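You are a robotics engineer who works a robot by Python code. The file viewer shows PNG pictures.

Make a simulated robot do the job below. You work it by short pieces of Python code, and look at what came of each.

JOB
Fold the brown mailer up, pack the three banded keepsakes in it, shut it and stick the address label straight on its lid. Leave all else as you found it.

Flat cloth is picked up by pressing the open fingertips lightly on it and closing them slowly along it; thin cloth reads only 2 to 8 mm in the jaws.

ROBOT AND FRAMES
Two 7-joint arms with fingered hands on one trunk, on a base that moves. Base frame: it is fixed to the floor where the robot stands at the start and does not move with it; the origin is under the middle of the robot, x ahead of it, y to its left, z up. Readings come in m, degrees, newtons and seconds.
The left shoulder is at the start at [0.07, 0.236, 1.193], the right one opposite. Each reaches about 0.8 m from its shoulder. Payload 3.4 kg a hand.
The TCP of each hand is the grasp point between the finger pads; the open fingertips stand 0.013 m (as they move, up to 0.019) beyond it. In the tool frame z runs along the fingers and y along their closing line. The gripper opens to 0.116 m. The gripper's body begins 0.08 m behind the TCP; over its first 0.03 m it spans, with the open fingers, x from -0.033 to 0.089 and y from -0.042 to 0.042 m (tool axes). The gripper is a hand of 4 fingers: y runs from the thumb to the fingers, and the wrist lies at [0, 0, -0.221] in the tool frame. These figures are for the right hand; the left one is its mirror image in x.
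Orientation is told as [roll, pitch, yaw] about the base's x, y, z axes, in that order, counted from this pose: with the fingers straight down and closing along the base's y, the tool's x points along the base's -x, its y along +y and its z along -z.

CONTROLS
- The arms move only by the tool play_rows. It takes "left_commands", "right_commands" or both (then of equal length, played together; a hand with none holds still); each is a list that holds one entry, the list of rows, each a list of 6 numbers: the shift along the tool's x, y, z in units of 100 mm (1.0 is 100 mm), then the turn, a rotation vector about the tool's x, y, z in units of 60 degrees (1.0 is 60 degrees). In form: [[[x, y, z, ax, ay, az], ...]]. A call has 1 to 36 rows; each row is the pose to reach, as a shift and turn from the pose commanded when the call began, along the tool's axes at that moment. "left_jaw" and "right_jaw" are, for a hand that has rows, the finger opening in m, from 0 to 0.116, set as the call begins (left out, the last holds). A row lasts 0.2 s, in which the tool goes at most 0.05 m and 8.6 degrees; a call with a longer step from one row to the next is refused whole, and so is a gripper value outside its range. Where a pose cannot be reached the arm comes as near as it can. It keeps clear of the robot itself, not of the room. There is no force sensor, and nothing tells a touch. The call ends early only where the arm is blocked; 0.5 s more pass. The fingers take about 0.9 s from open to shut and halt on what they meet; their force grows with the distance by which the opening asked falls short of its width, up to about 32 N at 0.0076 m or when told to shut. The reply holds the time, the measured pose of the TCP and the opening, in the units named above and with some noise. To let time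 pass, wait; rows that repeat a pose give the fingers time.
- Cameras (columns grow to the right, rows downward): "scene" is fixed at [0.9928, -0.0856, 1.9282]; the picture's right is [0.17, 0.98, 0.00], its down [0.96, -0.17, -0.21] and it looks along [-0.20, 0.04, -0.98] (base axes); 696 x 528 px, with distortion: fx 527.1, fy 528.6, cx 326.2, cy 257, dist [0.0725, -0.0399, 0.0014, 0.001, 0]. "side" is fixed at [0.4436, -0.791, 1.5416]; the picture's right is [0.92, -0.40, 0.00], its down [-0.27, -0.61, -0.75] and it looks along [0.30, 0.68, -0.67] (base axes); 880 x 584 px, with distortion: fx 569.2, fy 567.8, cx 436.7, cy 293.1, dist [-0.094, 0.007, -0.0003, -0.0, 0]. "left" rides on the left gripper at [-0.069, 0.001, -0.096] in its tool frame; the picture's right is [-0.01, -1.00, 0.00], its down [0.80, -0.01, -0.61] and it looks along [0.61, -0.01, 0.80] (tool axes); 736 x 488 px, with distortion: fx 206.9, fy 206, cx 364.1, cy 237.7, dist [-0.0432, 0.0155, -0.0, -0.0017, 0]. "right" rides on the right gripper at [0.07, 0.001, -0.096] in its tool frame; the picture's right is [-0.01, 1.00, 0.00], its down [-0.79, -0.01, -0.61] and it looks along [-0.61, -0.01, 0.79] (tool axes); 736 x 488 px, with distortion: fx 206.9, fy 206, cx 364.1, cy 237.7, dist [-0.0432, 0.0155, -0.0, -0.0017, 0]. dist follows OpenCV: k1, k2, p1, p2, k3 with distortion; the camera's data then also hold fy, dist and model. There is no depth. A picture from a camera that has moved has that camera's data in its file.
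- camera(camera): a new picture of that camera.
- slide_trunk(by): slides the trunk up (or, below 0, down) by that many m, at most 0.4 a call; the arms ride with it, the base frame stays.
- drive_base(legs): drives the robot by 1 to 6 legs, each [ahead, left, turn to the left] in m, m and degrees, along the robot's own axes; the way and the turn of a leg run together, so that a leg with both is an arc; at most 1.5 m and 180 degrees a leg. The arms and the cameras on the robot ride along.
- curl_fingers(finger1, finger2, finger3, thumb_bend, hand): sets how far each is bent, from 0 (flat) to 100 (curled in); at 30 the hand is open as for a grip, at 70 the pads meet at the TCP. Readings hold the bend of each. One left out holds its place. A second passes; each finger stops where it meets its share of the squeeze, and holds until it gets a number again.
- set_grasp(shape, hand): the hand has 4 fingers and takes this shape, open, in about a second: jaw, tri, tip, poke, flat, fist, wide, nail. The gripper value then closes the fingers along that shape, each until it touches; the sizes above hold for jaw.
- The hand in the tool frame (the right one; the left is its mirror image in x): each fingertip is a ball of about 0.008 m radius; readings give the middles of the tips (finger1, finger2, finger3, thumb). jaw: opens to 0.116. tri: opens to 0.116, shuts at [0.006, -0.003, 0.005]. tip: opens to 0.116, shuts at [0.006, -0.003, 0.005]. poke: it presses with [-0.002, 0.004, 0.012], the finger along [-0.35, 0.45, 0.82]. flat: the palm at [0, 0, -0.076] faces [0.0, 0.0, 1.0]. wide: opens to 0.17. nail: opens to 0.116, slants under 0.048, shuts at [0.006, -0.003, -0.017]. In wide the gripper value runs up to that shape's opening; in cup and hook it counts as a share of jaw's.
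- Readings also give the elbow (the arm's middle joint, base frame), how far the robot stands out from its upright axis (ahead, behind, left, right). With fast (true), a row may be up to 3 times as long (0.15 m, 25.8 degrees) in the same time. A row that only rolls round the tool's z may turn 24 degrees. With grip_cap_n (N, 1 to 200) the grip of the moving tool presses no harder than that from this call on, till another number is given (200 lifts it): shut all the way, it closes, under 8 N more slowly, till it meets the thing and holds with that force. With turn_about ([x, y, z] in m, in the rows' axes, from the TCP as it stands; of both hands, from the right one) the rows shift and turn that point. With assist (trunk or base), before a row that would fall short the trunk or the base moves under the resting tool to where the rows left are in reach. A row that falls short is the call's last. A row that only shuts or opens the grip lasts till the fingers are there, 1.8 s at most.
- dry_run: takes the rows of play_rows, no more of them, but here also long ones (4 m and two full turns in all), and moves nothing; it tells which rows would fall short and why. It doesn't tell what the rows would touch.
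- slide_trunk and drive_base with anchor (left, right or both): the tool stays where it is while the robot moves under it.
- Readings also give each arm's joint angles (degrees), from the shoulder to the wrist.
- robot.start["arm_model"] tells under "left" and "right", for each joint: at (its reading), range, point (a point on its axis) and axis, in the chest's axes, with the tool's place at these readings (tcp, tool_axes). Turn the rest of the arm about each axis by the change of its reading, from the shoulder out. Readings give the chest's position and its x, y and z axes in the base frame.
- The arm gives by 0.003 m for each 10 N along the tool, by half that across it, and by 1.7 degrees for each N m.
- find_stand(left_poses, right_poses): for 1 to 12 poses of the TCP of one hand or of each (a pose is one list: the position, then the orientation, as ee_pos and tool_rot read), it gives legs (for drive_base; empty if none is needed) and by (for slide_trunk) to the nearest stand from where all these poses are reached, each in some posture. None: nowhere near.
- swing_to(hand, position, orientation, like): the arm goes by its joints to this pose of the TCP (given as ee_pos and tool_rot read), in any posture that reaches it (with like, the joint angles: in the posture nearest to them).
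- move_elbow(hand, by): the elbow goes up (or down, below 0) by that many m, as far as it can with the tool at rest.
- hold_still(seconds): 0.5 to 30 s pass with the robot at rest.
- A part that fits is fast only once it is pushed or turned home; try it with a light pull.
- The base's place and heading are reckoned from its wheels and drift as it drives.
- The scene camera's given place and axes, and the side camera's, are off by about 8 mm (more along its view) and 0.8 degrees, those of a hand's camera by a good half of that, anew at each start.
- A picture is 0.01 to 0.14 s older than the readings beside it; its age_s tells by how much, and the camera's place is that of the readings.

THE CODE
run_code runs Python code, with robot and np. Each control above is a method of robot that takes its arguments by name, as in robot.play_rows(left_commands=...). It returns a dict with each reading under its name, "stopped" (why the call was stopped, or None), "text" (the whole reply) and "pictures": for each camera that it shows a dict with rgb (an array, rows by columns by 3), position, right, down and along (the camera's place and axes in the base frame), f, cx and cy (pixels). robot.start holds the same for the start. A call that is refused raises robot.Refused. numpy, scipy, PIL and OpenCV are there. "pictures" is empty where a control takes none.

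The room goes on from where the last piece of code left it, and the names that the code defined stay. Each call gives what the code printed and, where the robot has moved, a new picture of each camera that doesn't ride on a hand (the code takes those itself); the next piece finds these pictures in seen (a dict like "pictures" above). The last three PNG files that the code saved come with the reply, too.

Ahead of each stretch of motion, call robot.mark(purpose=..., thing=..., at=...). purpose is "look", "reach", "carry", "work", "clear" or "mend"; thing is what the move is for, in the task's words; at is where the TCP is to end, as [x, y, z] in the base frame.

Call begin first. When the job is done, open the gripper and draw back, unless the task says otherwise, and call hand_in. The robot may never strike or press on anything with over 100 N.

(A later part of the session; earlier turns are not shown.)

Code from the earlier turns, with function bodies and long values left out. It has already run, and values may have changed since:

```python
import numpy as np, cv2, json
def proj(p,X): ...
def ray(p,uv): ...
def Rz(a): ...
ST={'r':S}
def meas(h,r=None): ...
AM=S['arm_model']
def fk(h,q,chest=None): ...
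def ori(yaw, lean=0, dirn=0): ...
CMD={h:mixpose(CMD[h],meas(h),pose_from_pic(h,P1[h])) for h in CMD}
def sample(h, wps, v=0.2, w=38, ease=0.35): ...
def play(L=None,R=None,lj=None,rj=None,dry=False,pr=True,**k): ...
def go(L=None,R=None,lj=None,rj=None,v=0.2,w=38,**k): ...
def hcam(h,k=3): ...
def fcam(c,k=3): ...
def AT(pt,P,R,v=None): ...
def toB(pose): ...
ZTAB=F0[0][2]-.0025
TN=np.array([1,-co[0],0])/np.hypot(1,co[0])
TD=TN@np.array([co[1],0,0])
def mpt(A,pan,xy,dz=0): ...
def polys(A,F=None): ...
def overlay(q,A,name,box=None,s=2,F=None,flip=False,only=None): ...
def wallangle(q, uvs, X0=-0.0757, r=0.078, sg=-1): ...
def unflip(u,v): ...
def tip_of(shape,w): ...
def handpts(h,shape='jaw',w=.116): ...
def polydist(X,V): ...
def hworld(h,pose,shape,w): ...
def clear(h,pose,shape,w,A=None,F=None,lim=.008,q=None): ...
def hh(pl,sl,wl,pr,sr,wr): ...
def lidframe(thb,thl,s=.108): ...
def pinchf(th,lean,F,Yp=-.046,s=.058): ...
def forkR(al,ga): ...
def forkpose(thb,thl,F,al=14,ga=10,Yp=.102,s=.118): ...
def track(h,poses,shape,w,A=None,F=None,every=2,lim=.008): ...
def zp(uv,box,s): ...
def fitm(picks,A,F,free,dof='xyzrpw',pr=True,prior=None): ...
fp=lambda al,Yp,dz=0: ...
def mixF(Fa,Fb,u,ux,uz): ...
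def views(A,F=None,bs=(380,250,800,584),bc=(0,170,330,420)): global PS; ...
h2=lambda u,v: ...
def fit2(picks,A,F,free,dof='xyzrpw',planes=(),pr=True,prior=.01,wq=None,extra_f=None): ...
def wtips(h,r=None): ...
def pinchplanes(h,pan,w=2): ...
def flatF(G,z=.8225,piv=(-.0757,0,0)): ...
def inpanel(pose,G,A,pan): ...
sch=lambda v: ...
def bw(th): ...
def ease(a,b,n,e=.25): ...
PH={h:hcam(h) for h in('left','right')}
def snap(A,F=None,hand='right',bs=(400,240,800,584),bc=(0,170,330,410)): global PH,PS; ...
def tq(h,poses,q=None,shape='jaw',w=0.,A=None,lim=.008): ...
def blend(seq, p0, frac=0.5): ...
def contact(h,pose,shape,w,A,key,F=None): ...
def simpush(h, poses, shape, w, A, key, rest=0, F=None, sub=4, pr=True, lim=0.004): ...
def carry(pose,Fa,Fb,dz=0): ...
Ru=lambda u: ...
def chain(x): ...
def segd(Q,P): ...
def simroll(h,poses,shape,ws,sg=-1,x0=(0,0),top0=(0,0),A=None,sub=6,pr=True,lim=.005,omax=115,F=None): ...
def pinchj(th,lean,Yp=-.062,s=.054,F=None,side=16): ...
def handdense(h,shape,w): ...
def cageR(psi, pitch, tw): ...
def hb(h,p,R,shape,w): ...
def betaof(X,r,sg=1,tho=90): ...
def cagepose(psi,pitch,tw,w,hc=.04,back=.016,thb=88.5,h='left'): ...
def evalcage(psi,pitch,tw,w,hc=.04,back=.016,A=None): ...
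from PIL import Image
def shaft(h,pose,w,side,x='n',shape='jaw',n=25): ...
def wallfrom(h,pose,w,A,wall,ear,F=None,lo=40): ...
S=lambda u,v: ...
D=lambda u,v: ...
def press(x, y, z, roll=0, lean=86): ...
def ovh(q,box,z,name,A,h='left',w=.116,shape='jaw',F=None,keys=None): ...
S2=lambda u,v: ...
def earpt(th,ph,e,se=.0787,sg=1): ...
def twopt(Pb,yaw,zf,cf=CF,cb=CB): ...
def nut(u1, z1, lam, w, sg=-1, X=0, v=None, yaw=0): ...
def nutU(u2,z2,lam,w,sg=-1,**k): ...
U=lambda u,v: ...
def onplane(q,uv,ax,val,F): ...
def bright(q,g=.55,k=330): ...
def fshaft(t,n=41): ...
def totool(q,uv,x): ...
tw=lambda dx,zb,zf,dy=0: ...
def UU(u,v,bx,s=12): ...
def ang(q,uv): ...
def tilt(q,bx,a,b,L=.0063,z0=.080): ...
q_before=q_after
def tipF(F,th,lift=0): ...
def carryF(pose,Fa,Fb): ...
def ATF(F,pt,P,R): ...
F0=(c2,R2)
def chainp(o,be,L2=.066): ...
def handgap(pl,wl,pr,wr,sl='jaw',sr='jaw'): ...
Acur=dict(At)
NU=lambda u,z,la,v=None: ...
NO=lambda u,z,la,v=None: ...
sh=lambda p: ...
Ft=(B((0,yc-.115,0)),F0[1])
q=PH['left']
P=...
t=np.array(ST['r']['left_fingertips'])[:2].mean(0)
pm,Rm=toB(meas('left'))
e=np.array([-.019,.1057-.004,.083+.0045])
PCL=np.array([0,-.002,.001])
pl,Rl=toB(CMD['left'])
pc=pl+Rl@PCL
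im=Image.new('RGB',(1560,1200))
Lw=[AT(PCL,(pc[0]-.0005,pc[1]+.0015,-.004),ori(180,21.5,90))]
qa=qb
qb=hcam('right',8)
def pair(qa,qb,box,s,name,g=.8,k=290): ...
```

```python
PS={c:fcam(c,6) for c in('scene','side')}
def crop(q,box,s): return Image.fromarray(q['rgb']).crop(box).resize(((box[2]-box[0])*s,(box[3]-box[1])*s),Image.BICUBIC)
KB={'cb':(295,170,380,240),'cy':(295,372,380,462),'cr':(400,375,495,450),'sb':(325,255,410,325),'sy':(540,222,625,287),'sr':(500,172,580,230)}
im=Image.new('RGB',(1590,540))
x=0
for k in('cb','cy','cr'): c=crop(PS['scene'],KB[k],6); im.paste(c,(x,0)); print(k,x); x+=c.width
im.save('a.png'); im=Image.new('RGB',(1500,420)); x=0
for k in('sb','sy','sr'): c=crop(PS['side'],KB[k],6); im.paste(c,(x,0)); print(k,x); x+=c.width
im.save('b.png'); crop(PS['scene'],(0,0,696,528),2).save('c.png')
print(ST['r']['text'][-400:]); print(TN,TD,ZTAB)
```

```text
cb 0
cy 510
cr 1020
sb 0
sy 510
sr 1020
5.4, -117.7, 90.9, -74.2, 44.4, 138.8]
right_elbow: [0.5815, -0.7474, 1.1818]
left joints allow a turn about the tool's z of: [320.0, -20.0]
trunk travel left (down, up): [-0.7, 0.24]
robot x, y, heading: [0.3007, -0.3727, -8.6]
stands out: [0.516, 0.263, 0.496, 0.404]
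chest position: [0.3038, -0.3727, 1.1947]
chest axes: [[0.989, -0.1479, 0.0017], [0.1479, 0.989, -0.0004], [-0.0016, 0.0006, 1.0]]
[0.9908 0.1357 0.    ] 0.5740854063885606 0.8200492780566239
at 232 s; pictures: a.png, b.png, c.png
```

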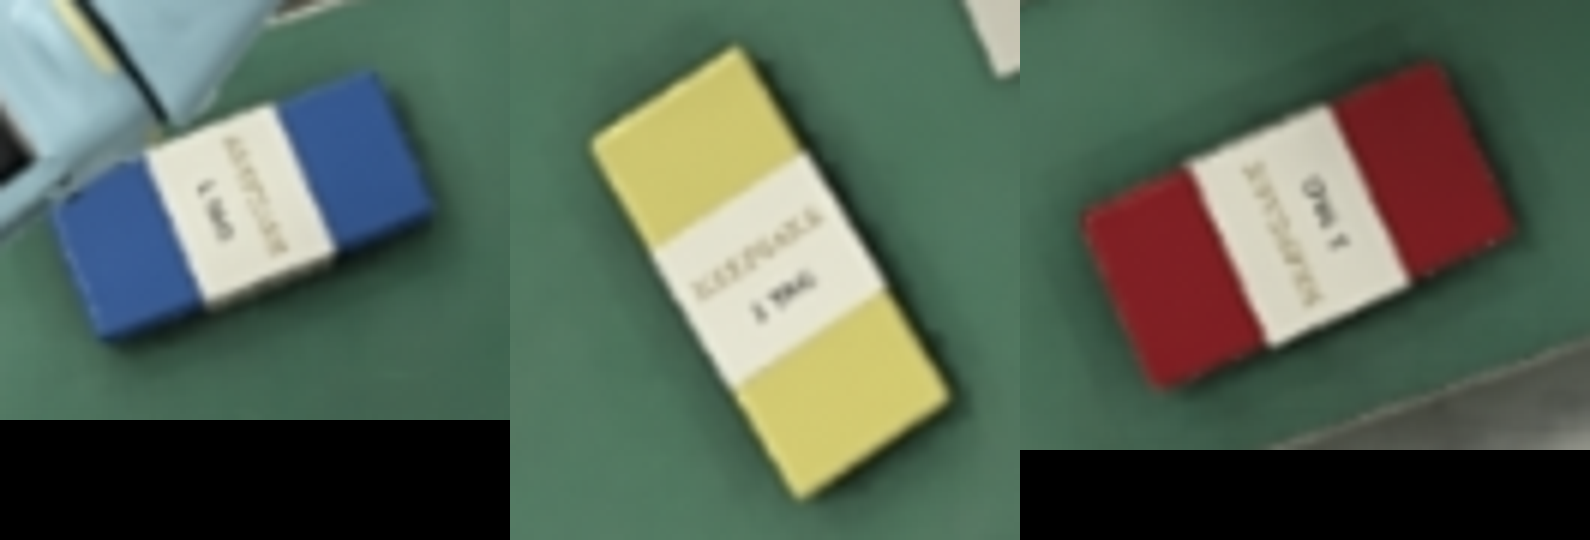

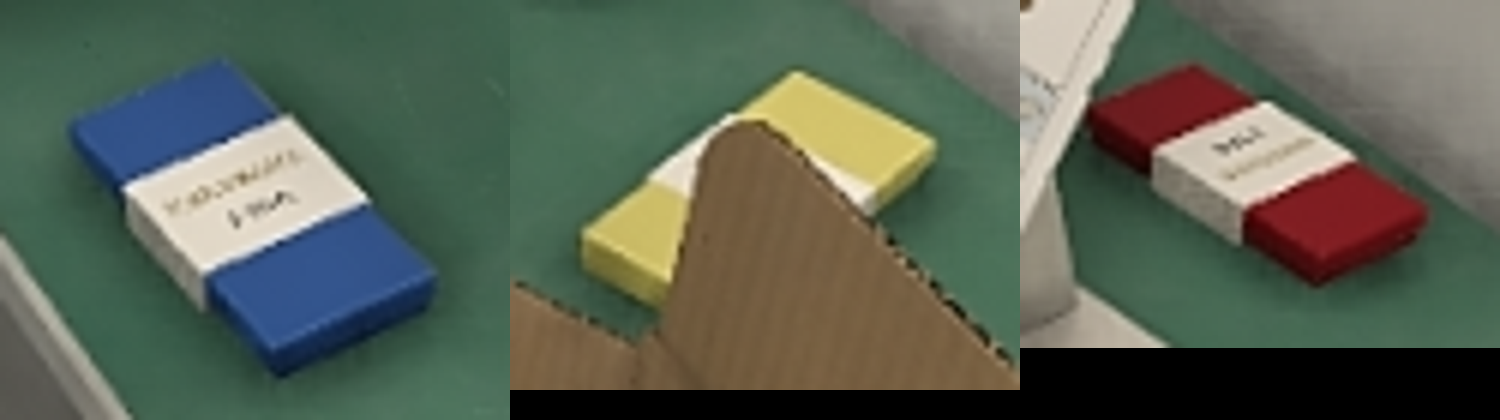

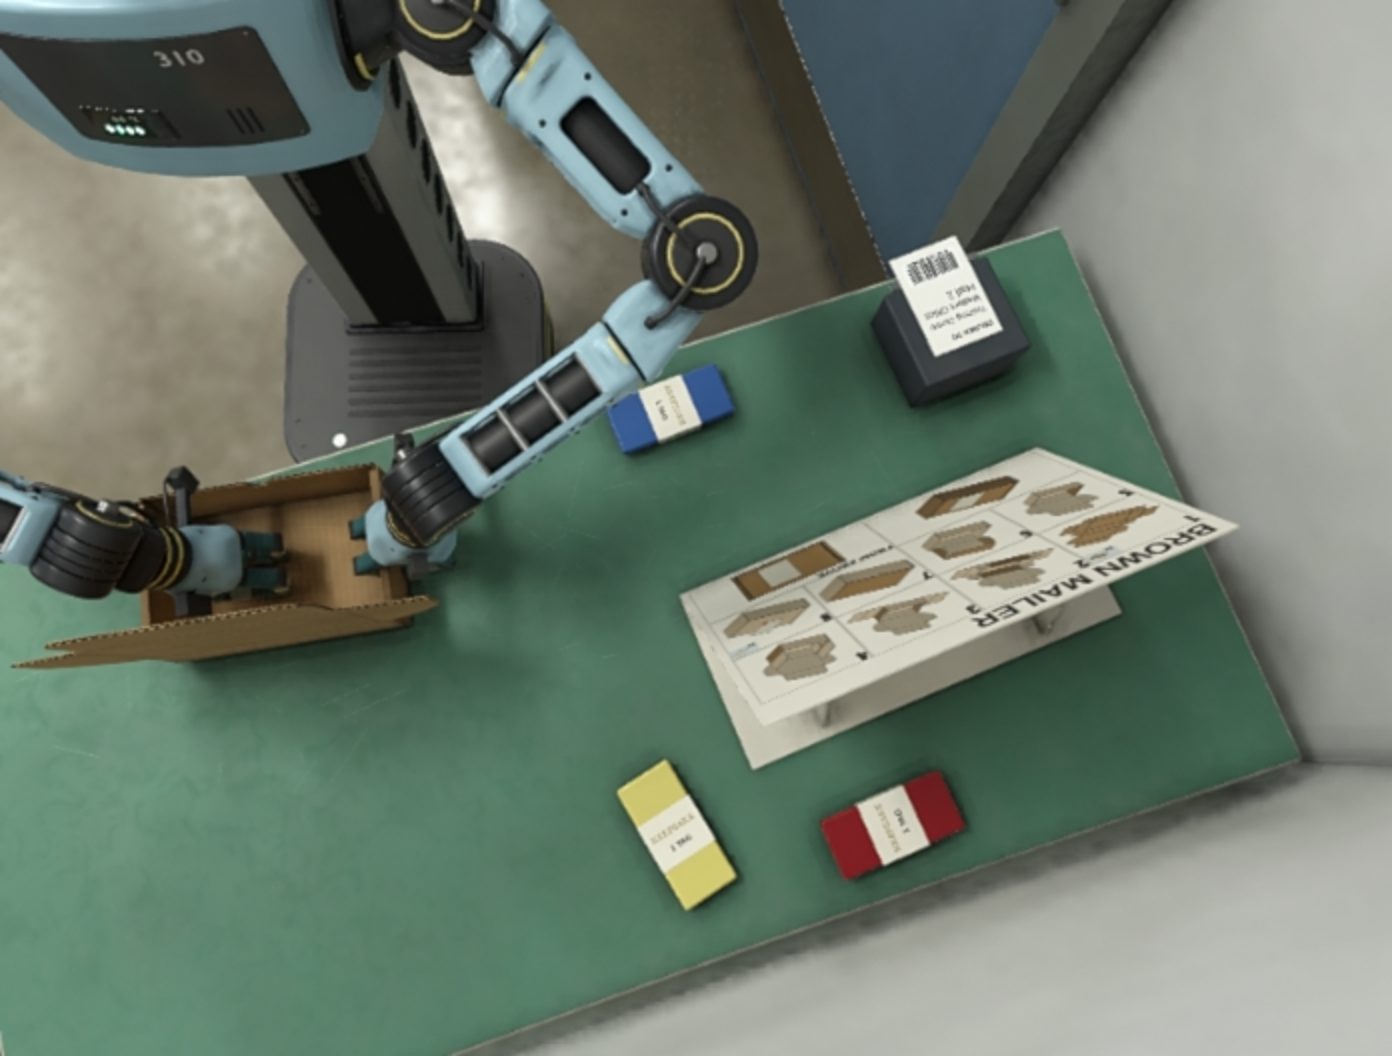

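```python
qs,qc=PS['side'],PS['scene']
Z=lambda k,u,v,x0:zp((u-x0,v),KB[k],6)
pts={'blue':[(Z('cb',52,203,0),Z('sb',275,352,0)),(Z('cb',374,70,0),Z('sb',68,128,0)),(Z('cb',433,205,0),Z('sb',225,58,0)),(Z('cb',103,332,0),Z('sb',438,273,0))],
'yellow':[(Z('cy',590,142,510),None),(Z('cy',738,44,510),Z('sy',581,236,510)),(Z('cy',951,397,510),Z('sy',796,70,510)),(Z('cy',800,500,510),Z('sy',937,142,510))],
'red':[(Z('cr',1082,215,1020),Z('sr',1316,258,1020)),(Z('cr',1438,58,1020),Z('sr',1088,102,1020)),(Z('cr',1518,230,1020),Z('sr',1192,63,1020)),(Z('cr',1160,392,1020),Z('sr',1428,208,1020))]}
def tri2(obs):
    A=np.zeros((3,3)); b=np.zeros(3)
    for q,uv in obs:
        d=ray(q,uv)[0]; d=d/np.linalg.norm(d); M=np.eye(3)-np.outer(d,d); A+=M; b+=M@q['position']
    X=np.linalg.solve(A,b); return X,[round(float(np.linalg.norm(proj(q,X)[0]-uv)),1) for q,uv in obs]
def onZ(q,uv,z): d=ray(q,uv)[0]; return q['position']+d*(z-q['position'][2])/d[2]
KS={}
for k,v in pts.items():
    T=[tri2([(qc,a),(qs,b)]) for a,b in v if b]; z=np.mean([t[0][2] for t in T]); P=np.array([onZ(qc,a,z) for a,b in v])
    e1=(P[1]-P[0]+P[2]-P[3])/2; e2=(P[3]-P[0]+P[2]-P[1])/2
    if np.linalg.norm(e1)<np.linalg.norm(e2): e1,e2=e2,e1
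    KS[k]=(P.mean(0),np.degrees(np.arctan2(e1[1],e1[0]))); print(k,P.mean(0),'L,W',np.linalg.norm(e1).round(4),np.linalg.norm(e2).round(4),'yaw',KS[k][1].round(1),[(t[0][2].round(4),t[1]) for t in T])
H=lambda u,v:((u+.5)/2-.5,(v+.5)/2-.5)
print('stand plate',onZ(qc,H(753,770),.822),onZ(qc,H(1122,614),.822),onZ(qc,H(680,597),.822))
print('table back',onZ(qc,H(1303,760),.82),onZ(qc,H(455,1054),.82),'front left',onZ(qc,H(1060,228),.82))
x0,y0,h0=ST['r']['robot x, y, heading']; toRob=lambda P:Rz(-h0)@(P-[x0,y0,0])
for z in(.12,.18,.24): print(z,'mast foot',toRob(onZ(qc,H(350,328),z)),toRob(onZ(qc,H(483,326),z)),'plate',toRob(onZ(qc,H(287,455),z)),toRob(onZ(qc,H(545,350),z)))
crop(PS['side'],(0,100,440,584),3).save('a.png')
```

```text
blue [ 0.6499 -0.0116  0.8354] L,W 0.1284 0.0538 yaw 102.2 [(np.float64(0.8323), [0.1, 0.2]), (np.float64(0.8341), [0.0, 0.0]), (np.float64(0.8374), [0.4, 0.4]), (np.float64(0.8377), [0.7, 0.8])]
yellow [ 1.0863 -0.0871  0.8358] L,W 0.1313 0.0589 yaw 21.6 [(np.float64(0.8355), [0.4, 0.4]), (np.float64(0.8364), [0.2, 0.2]), (np.float64(0.8354), [0.0, 0.0])]
red [1.1154 0.1268 0.8365] L,W 0.1307 0.0592 yaw 102.7 [(np.float64(0.8361), [0.3, 0.3]), (np.float64(0.8392), [0.5, 0.5]), (np.float64(0.8355), [0.1, 0.1]), (np.float64(0.8352), [0.2, 0.2])]
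stand plate [1.0415 0.0019 0.822 ] [0.9533 0.412  0.822 ] [ 0.8544 -0.0386  0.822 ]
table back [1.1259 0.5478 0.82  ] [ 1.2456 -0.3325  0.82  ] front left [0.5177 0.4622 0.82  ]
0.12 mast foot [-0.1062 -0.1478  0.12  ] [-0.1038  0.0929  0.12  ] plate [ 0.1292 -0.2517  0.12  ] [-0.0545  0.2054  0.12  ]
0.18 mast foot [-0.0813 -0.1304  0.18  ] [-0.079   0.1024  0.18  ] plate [ 0.1463 -0.2309  0.18  ] [-0.0313  0.2111  0.18  ]
0.24 mast foot [-0.0564 -0.1129  0.24  ] [-0.0542  0.1118  0.24  ] plate [ 0.1634 -0.21    0.24  ] [-0.0082  0.2169  0.24  ]
at 232 s; pictures: a.png
```

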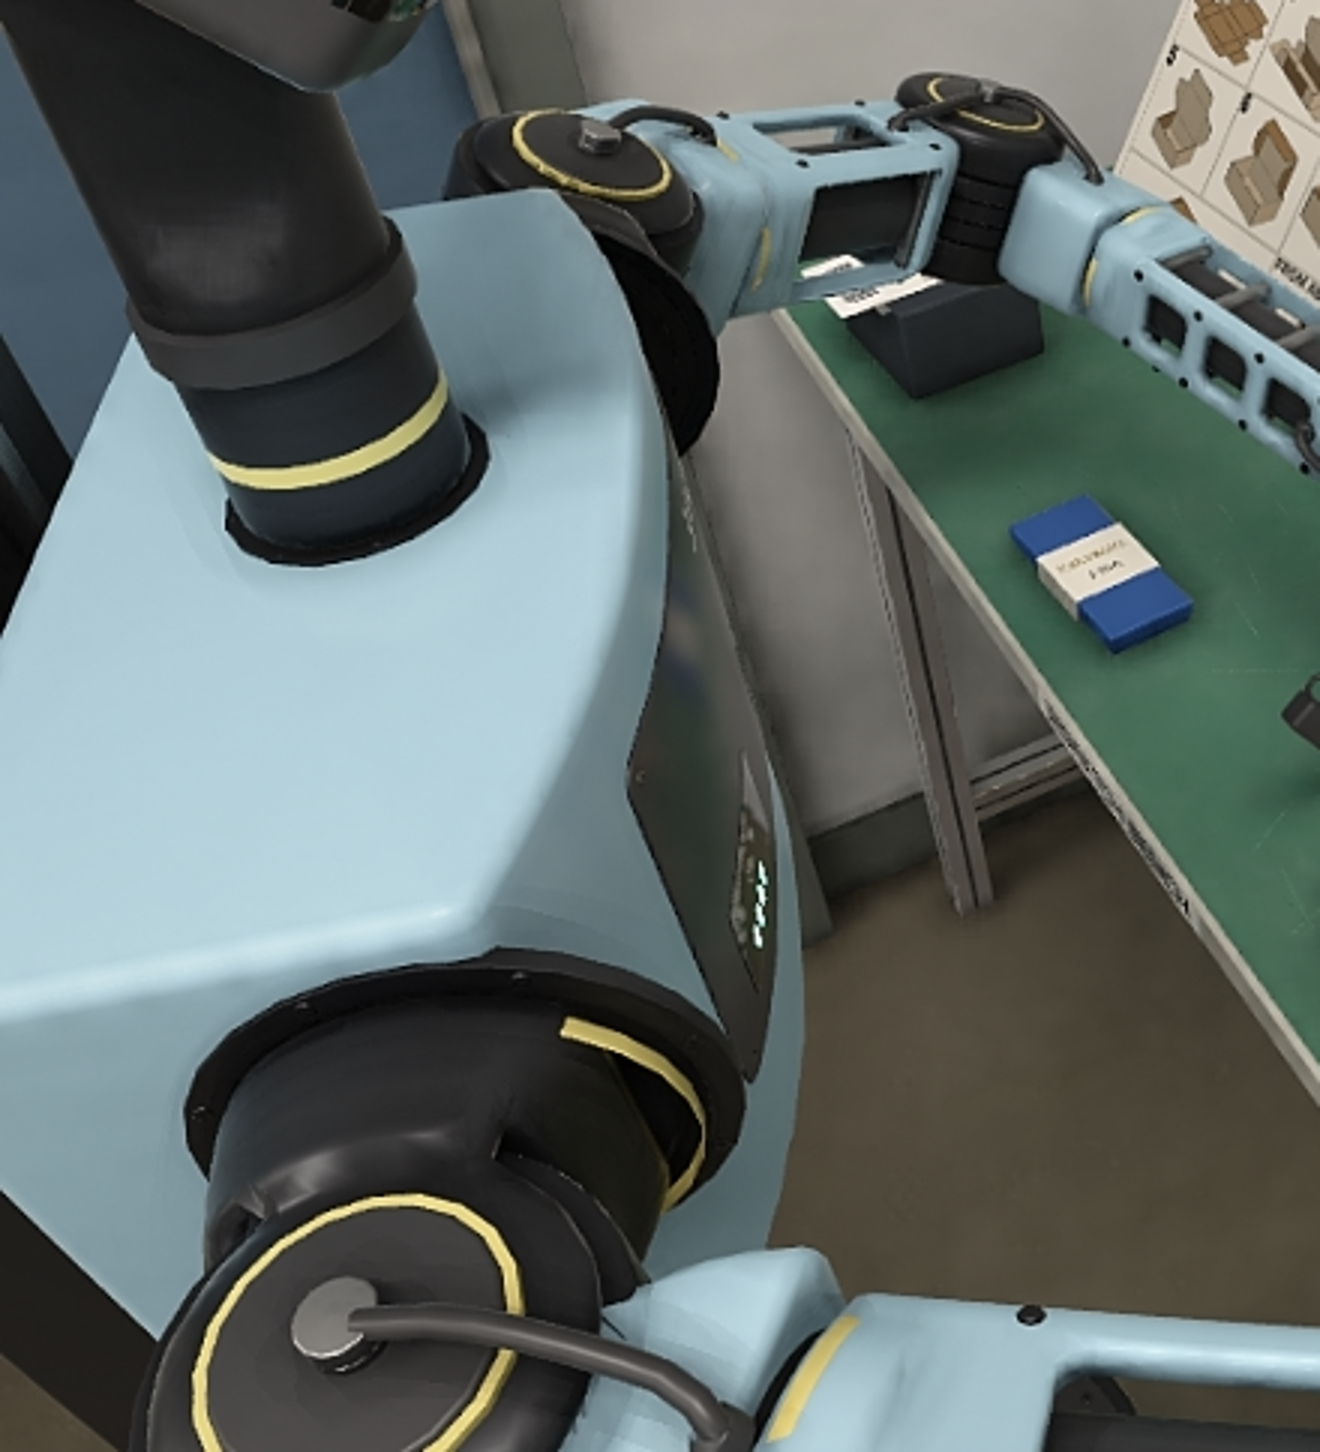

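```python
for h in('left','right'):
    P,RT,J=fk(h,ST['r'][h+'_joint angles']); print(h); print(np.array([toRob(j) for j in J])); print('links',np.linalg.norm(np.diff(J,axis=0),axis=1),toRob(np.array(ST['r'][h+'_elbow'])))
print(AM['right']['axis'],AM['right']['at'])
q=q_before; print(q['position'])
for uv in((1205,22),(1215,32),(1330,18),(1465,3)):
    d=ray(q,((uv[0]+.5)/2-.5,(uv[1]+.5)/2-.5))[0]; c=toRob(q['position']); d=Rz(-h0)@d
    print(uv,[ (c+d*(x-c[0])/d[0]).round(3) for x in(.15,.1,.0)])
for uv in((1040,630),(1040,740),(1465,150),(1465,620),(1465,480),(1270,290)):
    d=ray(q,((uv[0]+.5)/2-.5,(uv[1]+.5)/2-.5))[0]; c=toRob(q['position']); d=Rz(-h0)@d
    print('mast',uv,[ (c+d*(x-c[0])/d[0]).round(3) for x in(-.055,-.08)])
gy=lambda k,yaw:[*map(float,[KS[k][0][0],KS[k][0][1],.834]),0,0,float(yaw)]
for nm,kw in(('R red',dict(right_poses=[gy('red',102.7)])),('R red+yellow+box',dict(right_poses=[gy('red',102.7),gy('yellow',21.6),[.752,-.437,.85,0,0,0]])),('L red',dict(left_poses=[gy('red',102.7)])),('L blue+box',dict(left_poses=[gy('blue',102.2),[.752,-.437,.836,0,0,179]]))):
    try: print(nm,robot.find_stand(**kw)['text'][:300])
    except Exception as e: print(nm,e)
```

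```text
left
[[0.0691 0.17   1.195 ]
 [0.069  0.2369 1.195 ]
 [0.1144 0.3002 1.1696]
 [0.2418 0.43   1.1032]
 [0.3158 0.3657 1.0778]
 [0.4275 0.1951 1.0462]
 [0.431  0.1758 0.9949]]
links [0.0669 0.082  0.1936 0.1013 0.2063 0.055 ] [0.2441 0.4317 1.1034]
right
[[ 0.0696 -0.1684  1.1952]
 [ 0.0698 -0.2353  1.1952]
 [ 0.1439 -0.2704  1.1956]
 [ 0.3279 -0.3293  1.1832]
 [ 0.3896 -0.2628  1.1381]
 [ 0.4651 -0.0963  1.0425]
 [ 0.4628 -0.0758  0.9915]]
links [0.0669 0.0821 0.1936 0.1013 0.2063 0.055 ] [ 0.3337 -0.3285  1.1818]
[[0.0, -1.0, 0.0001], [-0.1732, -0.0001, -0.9849], [0.7311, -0.67, -0.1285], [-0.1938, -0.3846, 0.9025], [0.4854, 0.7619, 0.4289], [-0.8422, 0.5391, -0.0046], [0.0053, -0.0002, -1.0]] [79.85, 42.07, -58.79, 102.16, -92.77, 115.24, 147.37]
[ 0.7351 -0.2535  0.9979]
(1205, 22) [array([ 0.15 , -0.092,  1.032]), array([ 0.1  , -0.144,  1.038]), array([ 0.   , -0.249,  1.051])]
(1215, 32) [array([ 0.15 , -0.083,  1.028]), array([ 0.1  , -0.134,  1.033]), array([ 0.   , -0.236,  1.045])]
(1330, 18) [array([ 0.15 , -0.039,  1.023]), array([ 0.1  , -0.081,  1.028]), array([-0.   , -0.166,  1.038])]
(1465, 3) [array([ 0.15 , -0.005,  1.018]), array([ 0.1  , -0.041,  1.022]), array([ 0.   , -0.112,  1.03 ])]
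mast (1040, 630) [array([-0.055, -0.055,  0.454]), array([-0.08 , -0.068,  0.425])]
mast (1040, 740) [array([-0.055,  0.047,  0.324]), array([-0.08 ,  0.04 ,  0.288])]
mast (1465, 150) [array([-0.055, -0.093,  0.974]), array([-0.08 , -0.108,  0.973])]
mast (1465, 620) [array([-0.055,  0.092,  0.758]), array([-0.08 ,  0.088,  0.746])]
mast (1465, 480) [array([-0.055,  0.038,  0.826]), array([-0.08 ,  0.03 ,  0.817])]
mast (1270, 290) [array([-0.055, -0.115,  0.895]), array([-0.08 , -0.131,  0.89 ])]
R red legs: [[0.15, 0.375, 0.0], [0.0, 0.0, 60.0]]
by: -0.1
R red+yellow+box legs: [[0.15, 0.375, 0.0], [0.0, 0.0, 60.0]]
by: 0.0
L red legs: [[0.225, 0.225, 0.0]]
by: -0.1
L blue+box legs: []
by: 0.0
at 232 s; pictures: scene, side
```

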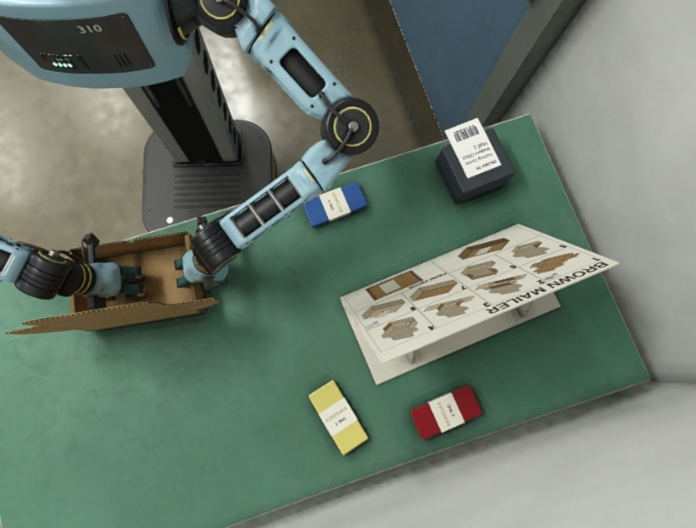

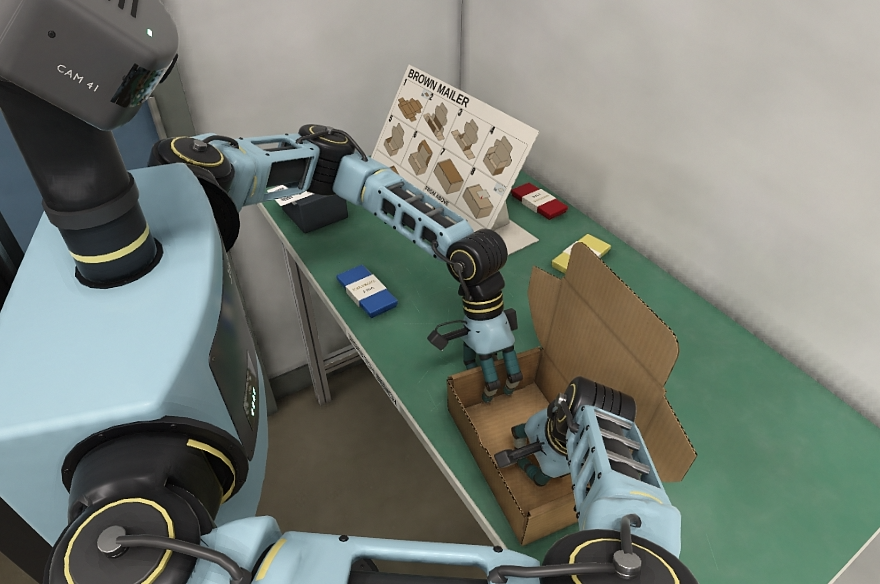

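```python
import inspect
snap(Acur,Ft,'left')
```

```text
at 232 s; pictures: b.png, a.png, c.png
```

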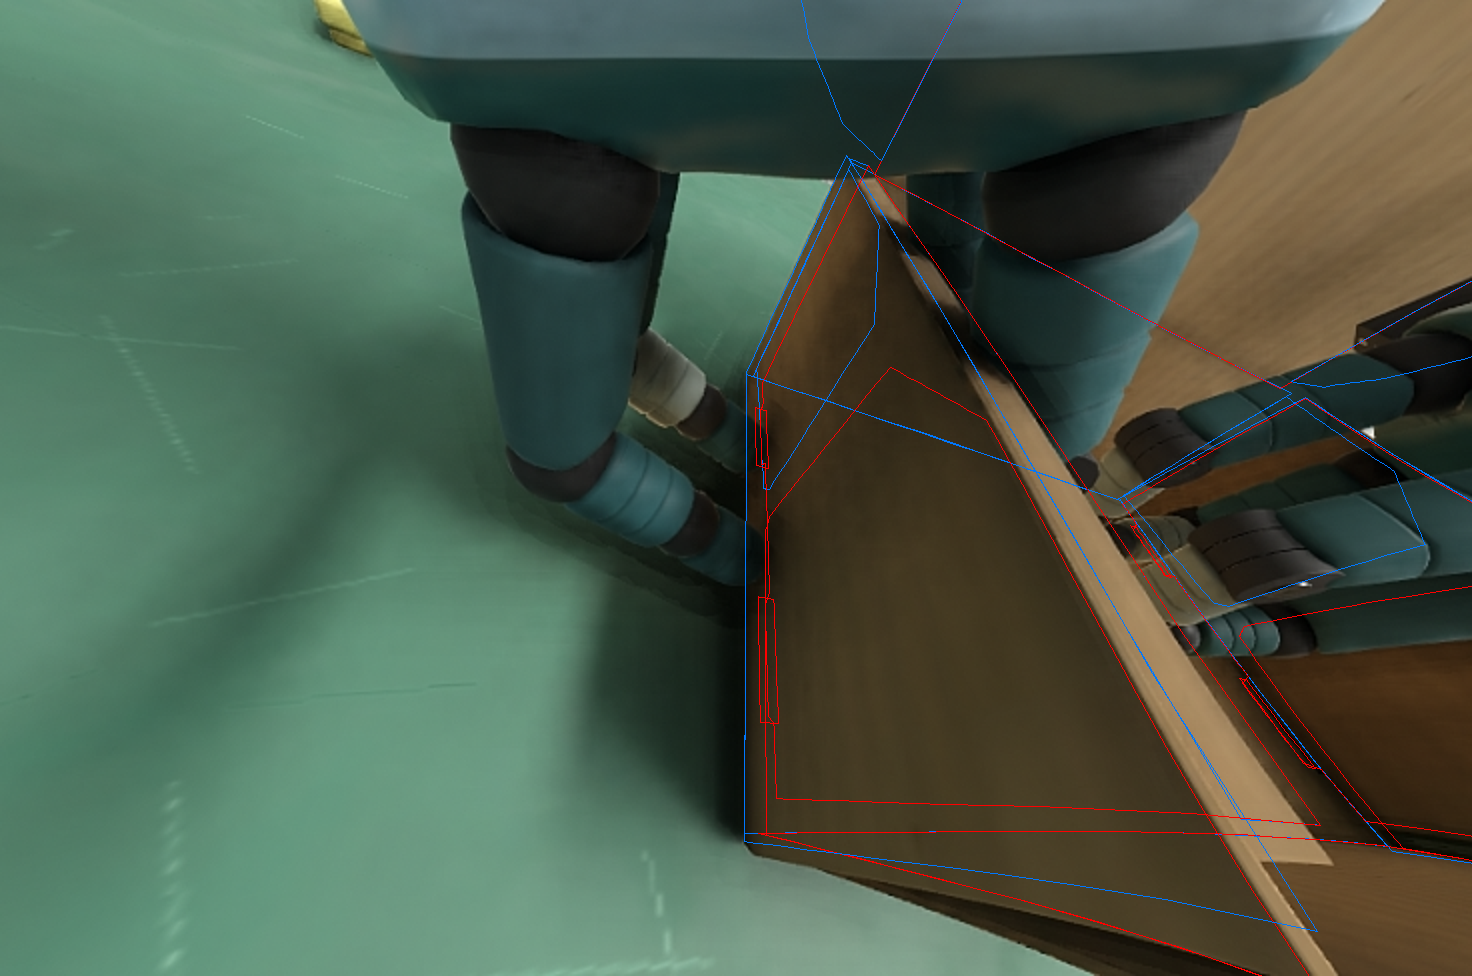

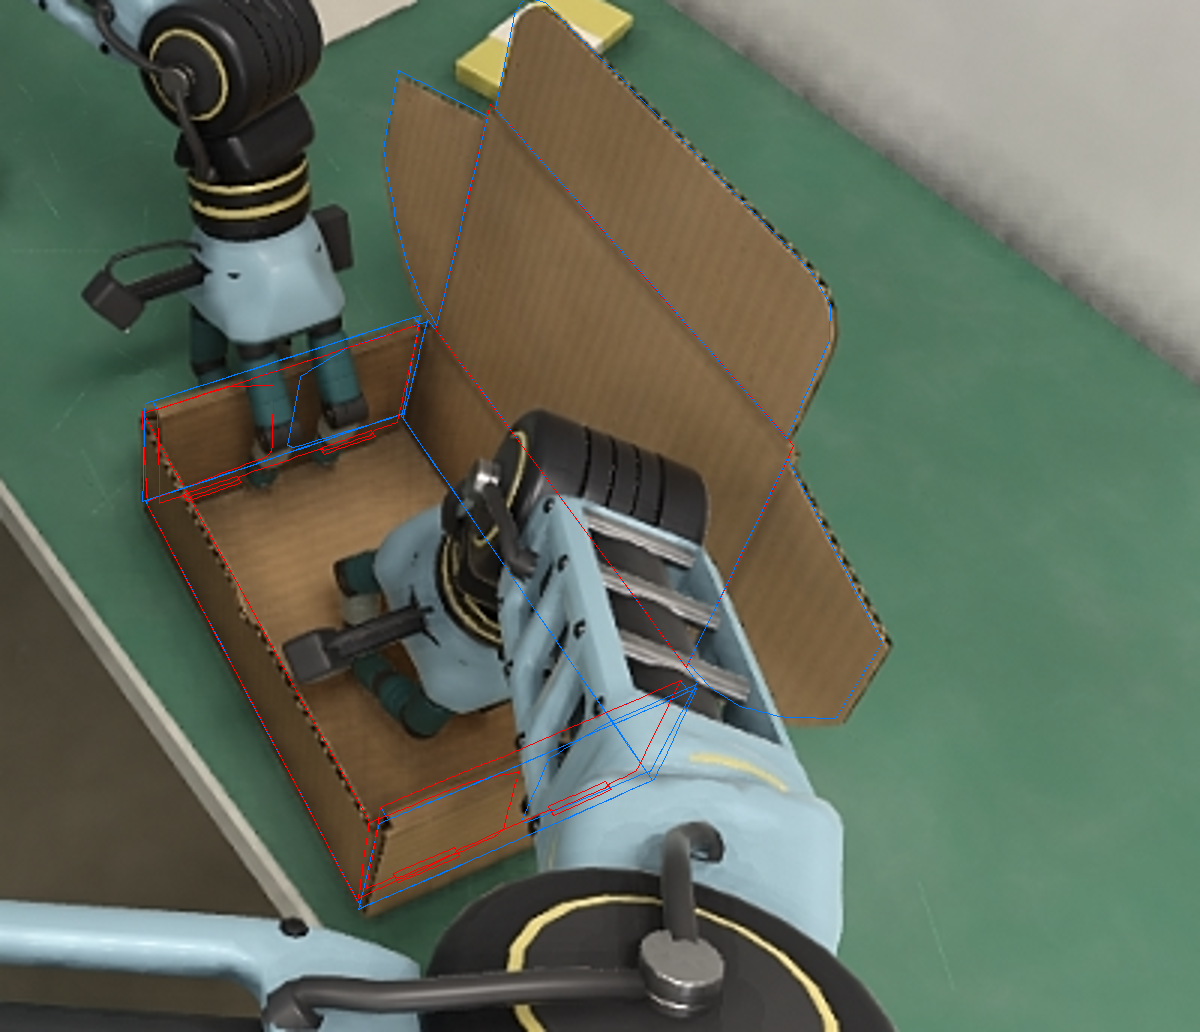

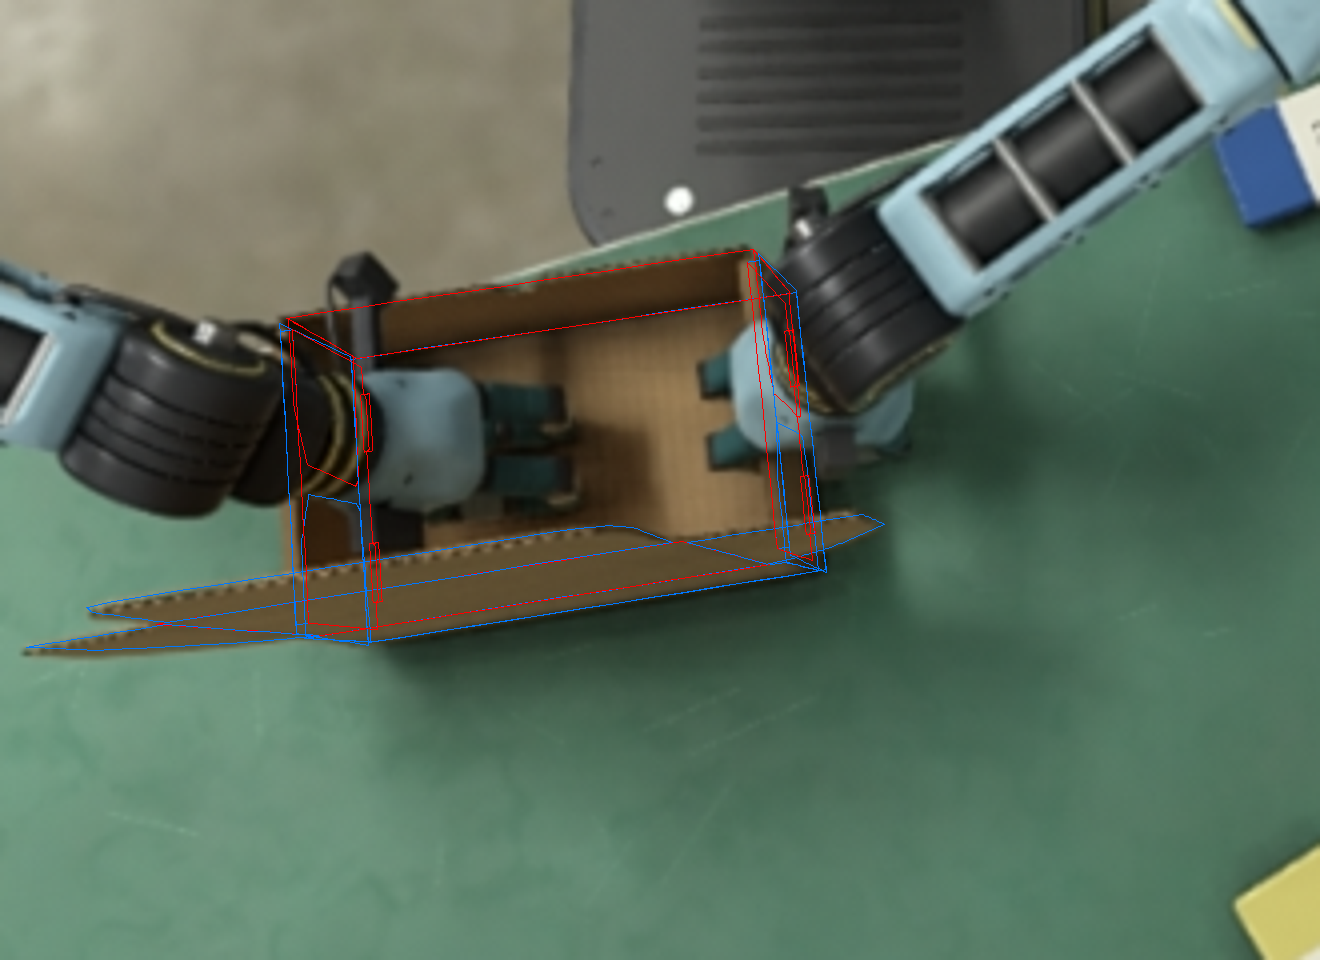

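```python
print(toB(CMD['left'])[0], toB(CMD['right'])[0])
Rl=ori(180,21.5,90)
p1=AT(PCL,(-0.0005,0.106,0.0175),Rl)
p2=AT(PCL,(-0.0005,0.106,0.034),ori(180,15,90))
for w in(0.02,0.05):
    print(w,clear('left',p2,'jaw',w,Acur,Ft,lim=.006))
robot.mark(purpose='clear',thing='left side wall of the mailer',at=[float(x) for x in p2[0]])
r=go(L=[p1],v=0.06)
r=go(L=[p2],lj=0.052,v=0.05)
snap(Acur,Ft,'left')
overlay(PH['right'],Acur,'c.png',F=Ft,flip=True,only=['zz'])
```

```text
[-0.0005  0.1046 -0.0023] [ 0.001  -0.0269  0.0121]
0.02 ['fL:tip-c 6', 'bL:tip-n 6', 'oL:tip-n 3']
0.05 []
left B [-0.0009  0.1035  0.0206] err mm [-0.4 -1.   1.4] rot [ 0.8 -0.2  0.2] open 0.017 q [  61.   51.  -82.  108. -102.   63.  152.]
right B [-0.0005 -0.0261  0.0151] err mm [-1.5  0.7  3. ] rot [ 0.1  0.1 -0. ] open 0.0 q [  90.   26. -118.   92.  -74.   44.  139.]
t 234.3 stopped None
left B [-0.0007  0.1031  0.0371] err mm [-0.2 -1.2  1.6] rot [0.  0.  0.3] open 0.051 q [  65.   48.  -82.  108. -104.   71.  157.]
right B [-0.0001 -0.0262  0.0128] err mm [-1.1  0.7  0.7] rot [ 0.1  0.1 -0. ] open 0.0 q [  90.   26. -118.   92.  -74.   44.  139.]
t 236.4 stopped None
at 236 s; pictures: scene, side, b.png, a.png, c.png
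```

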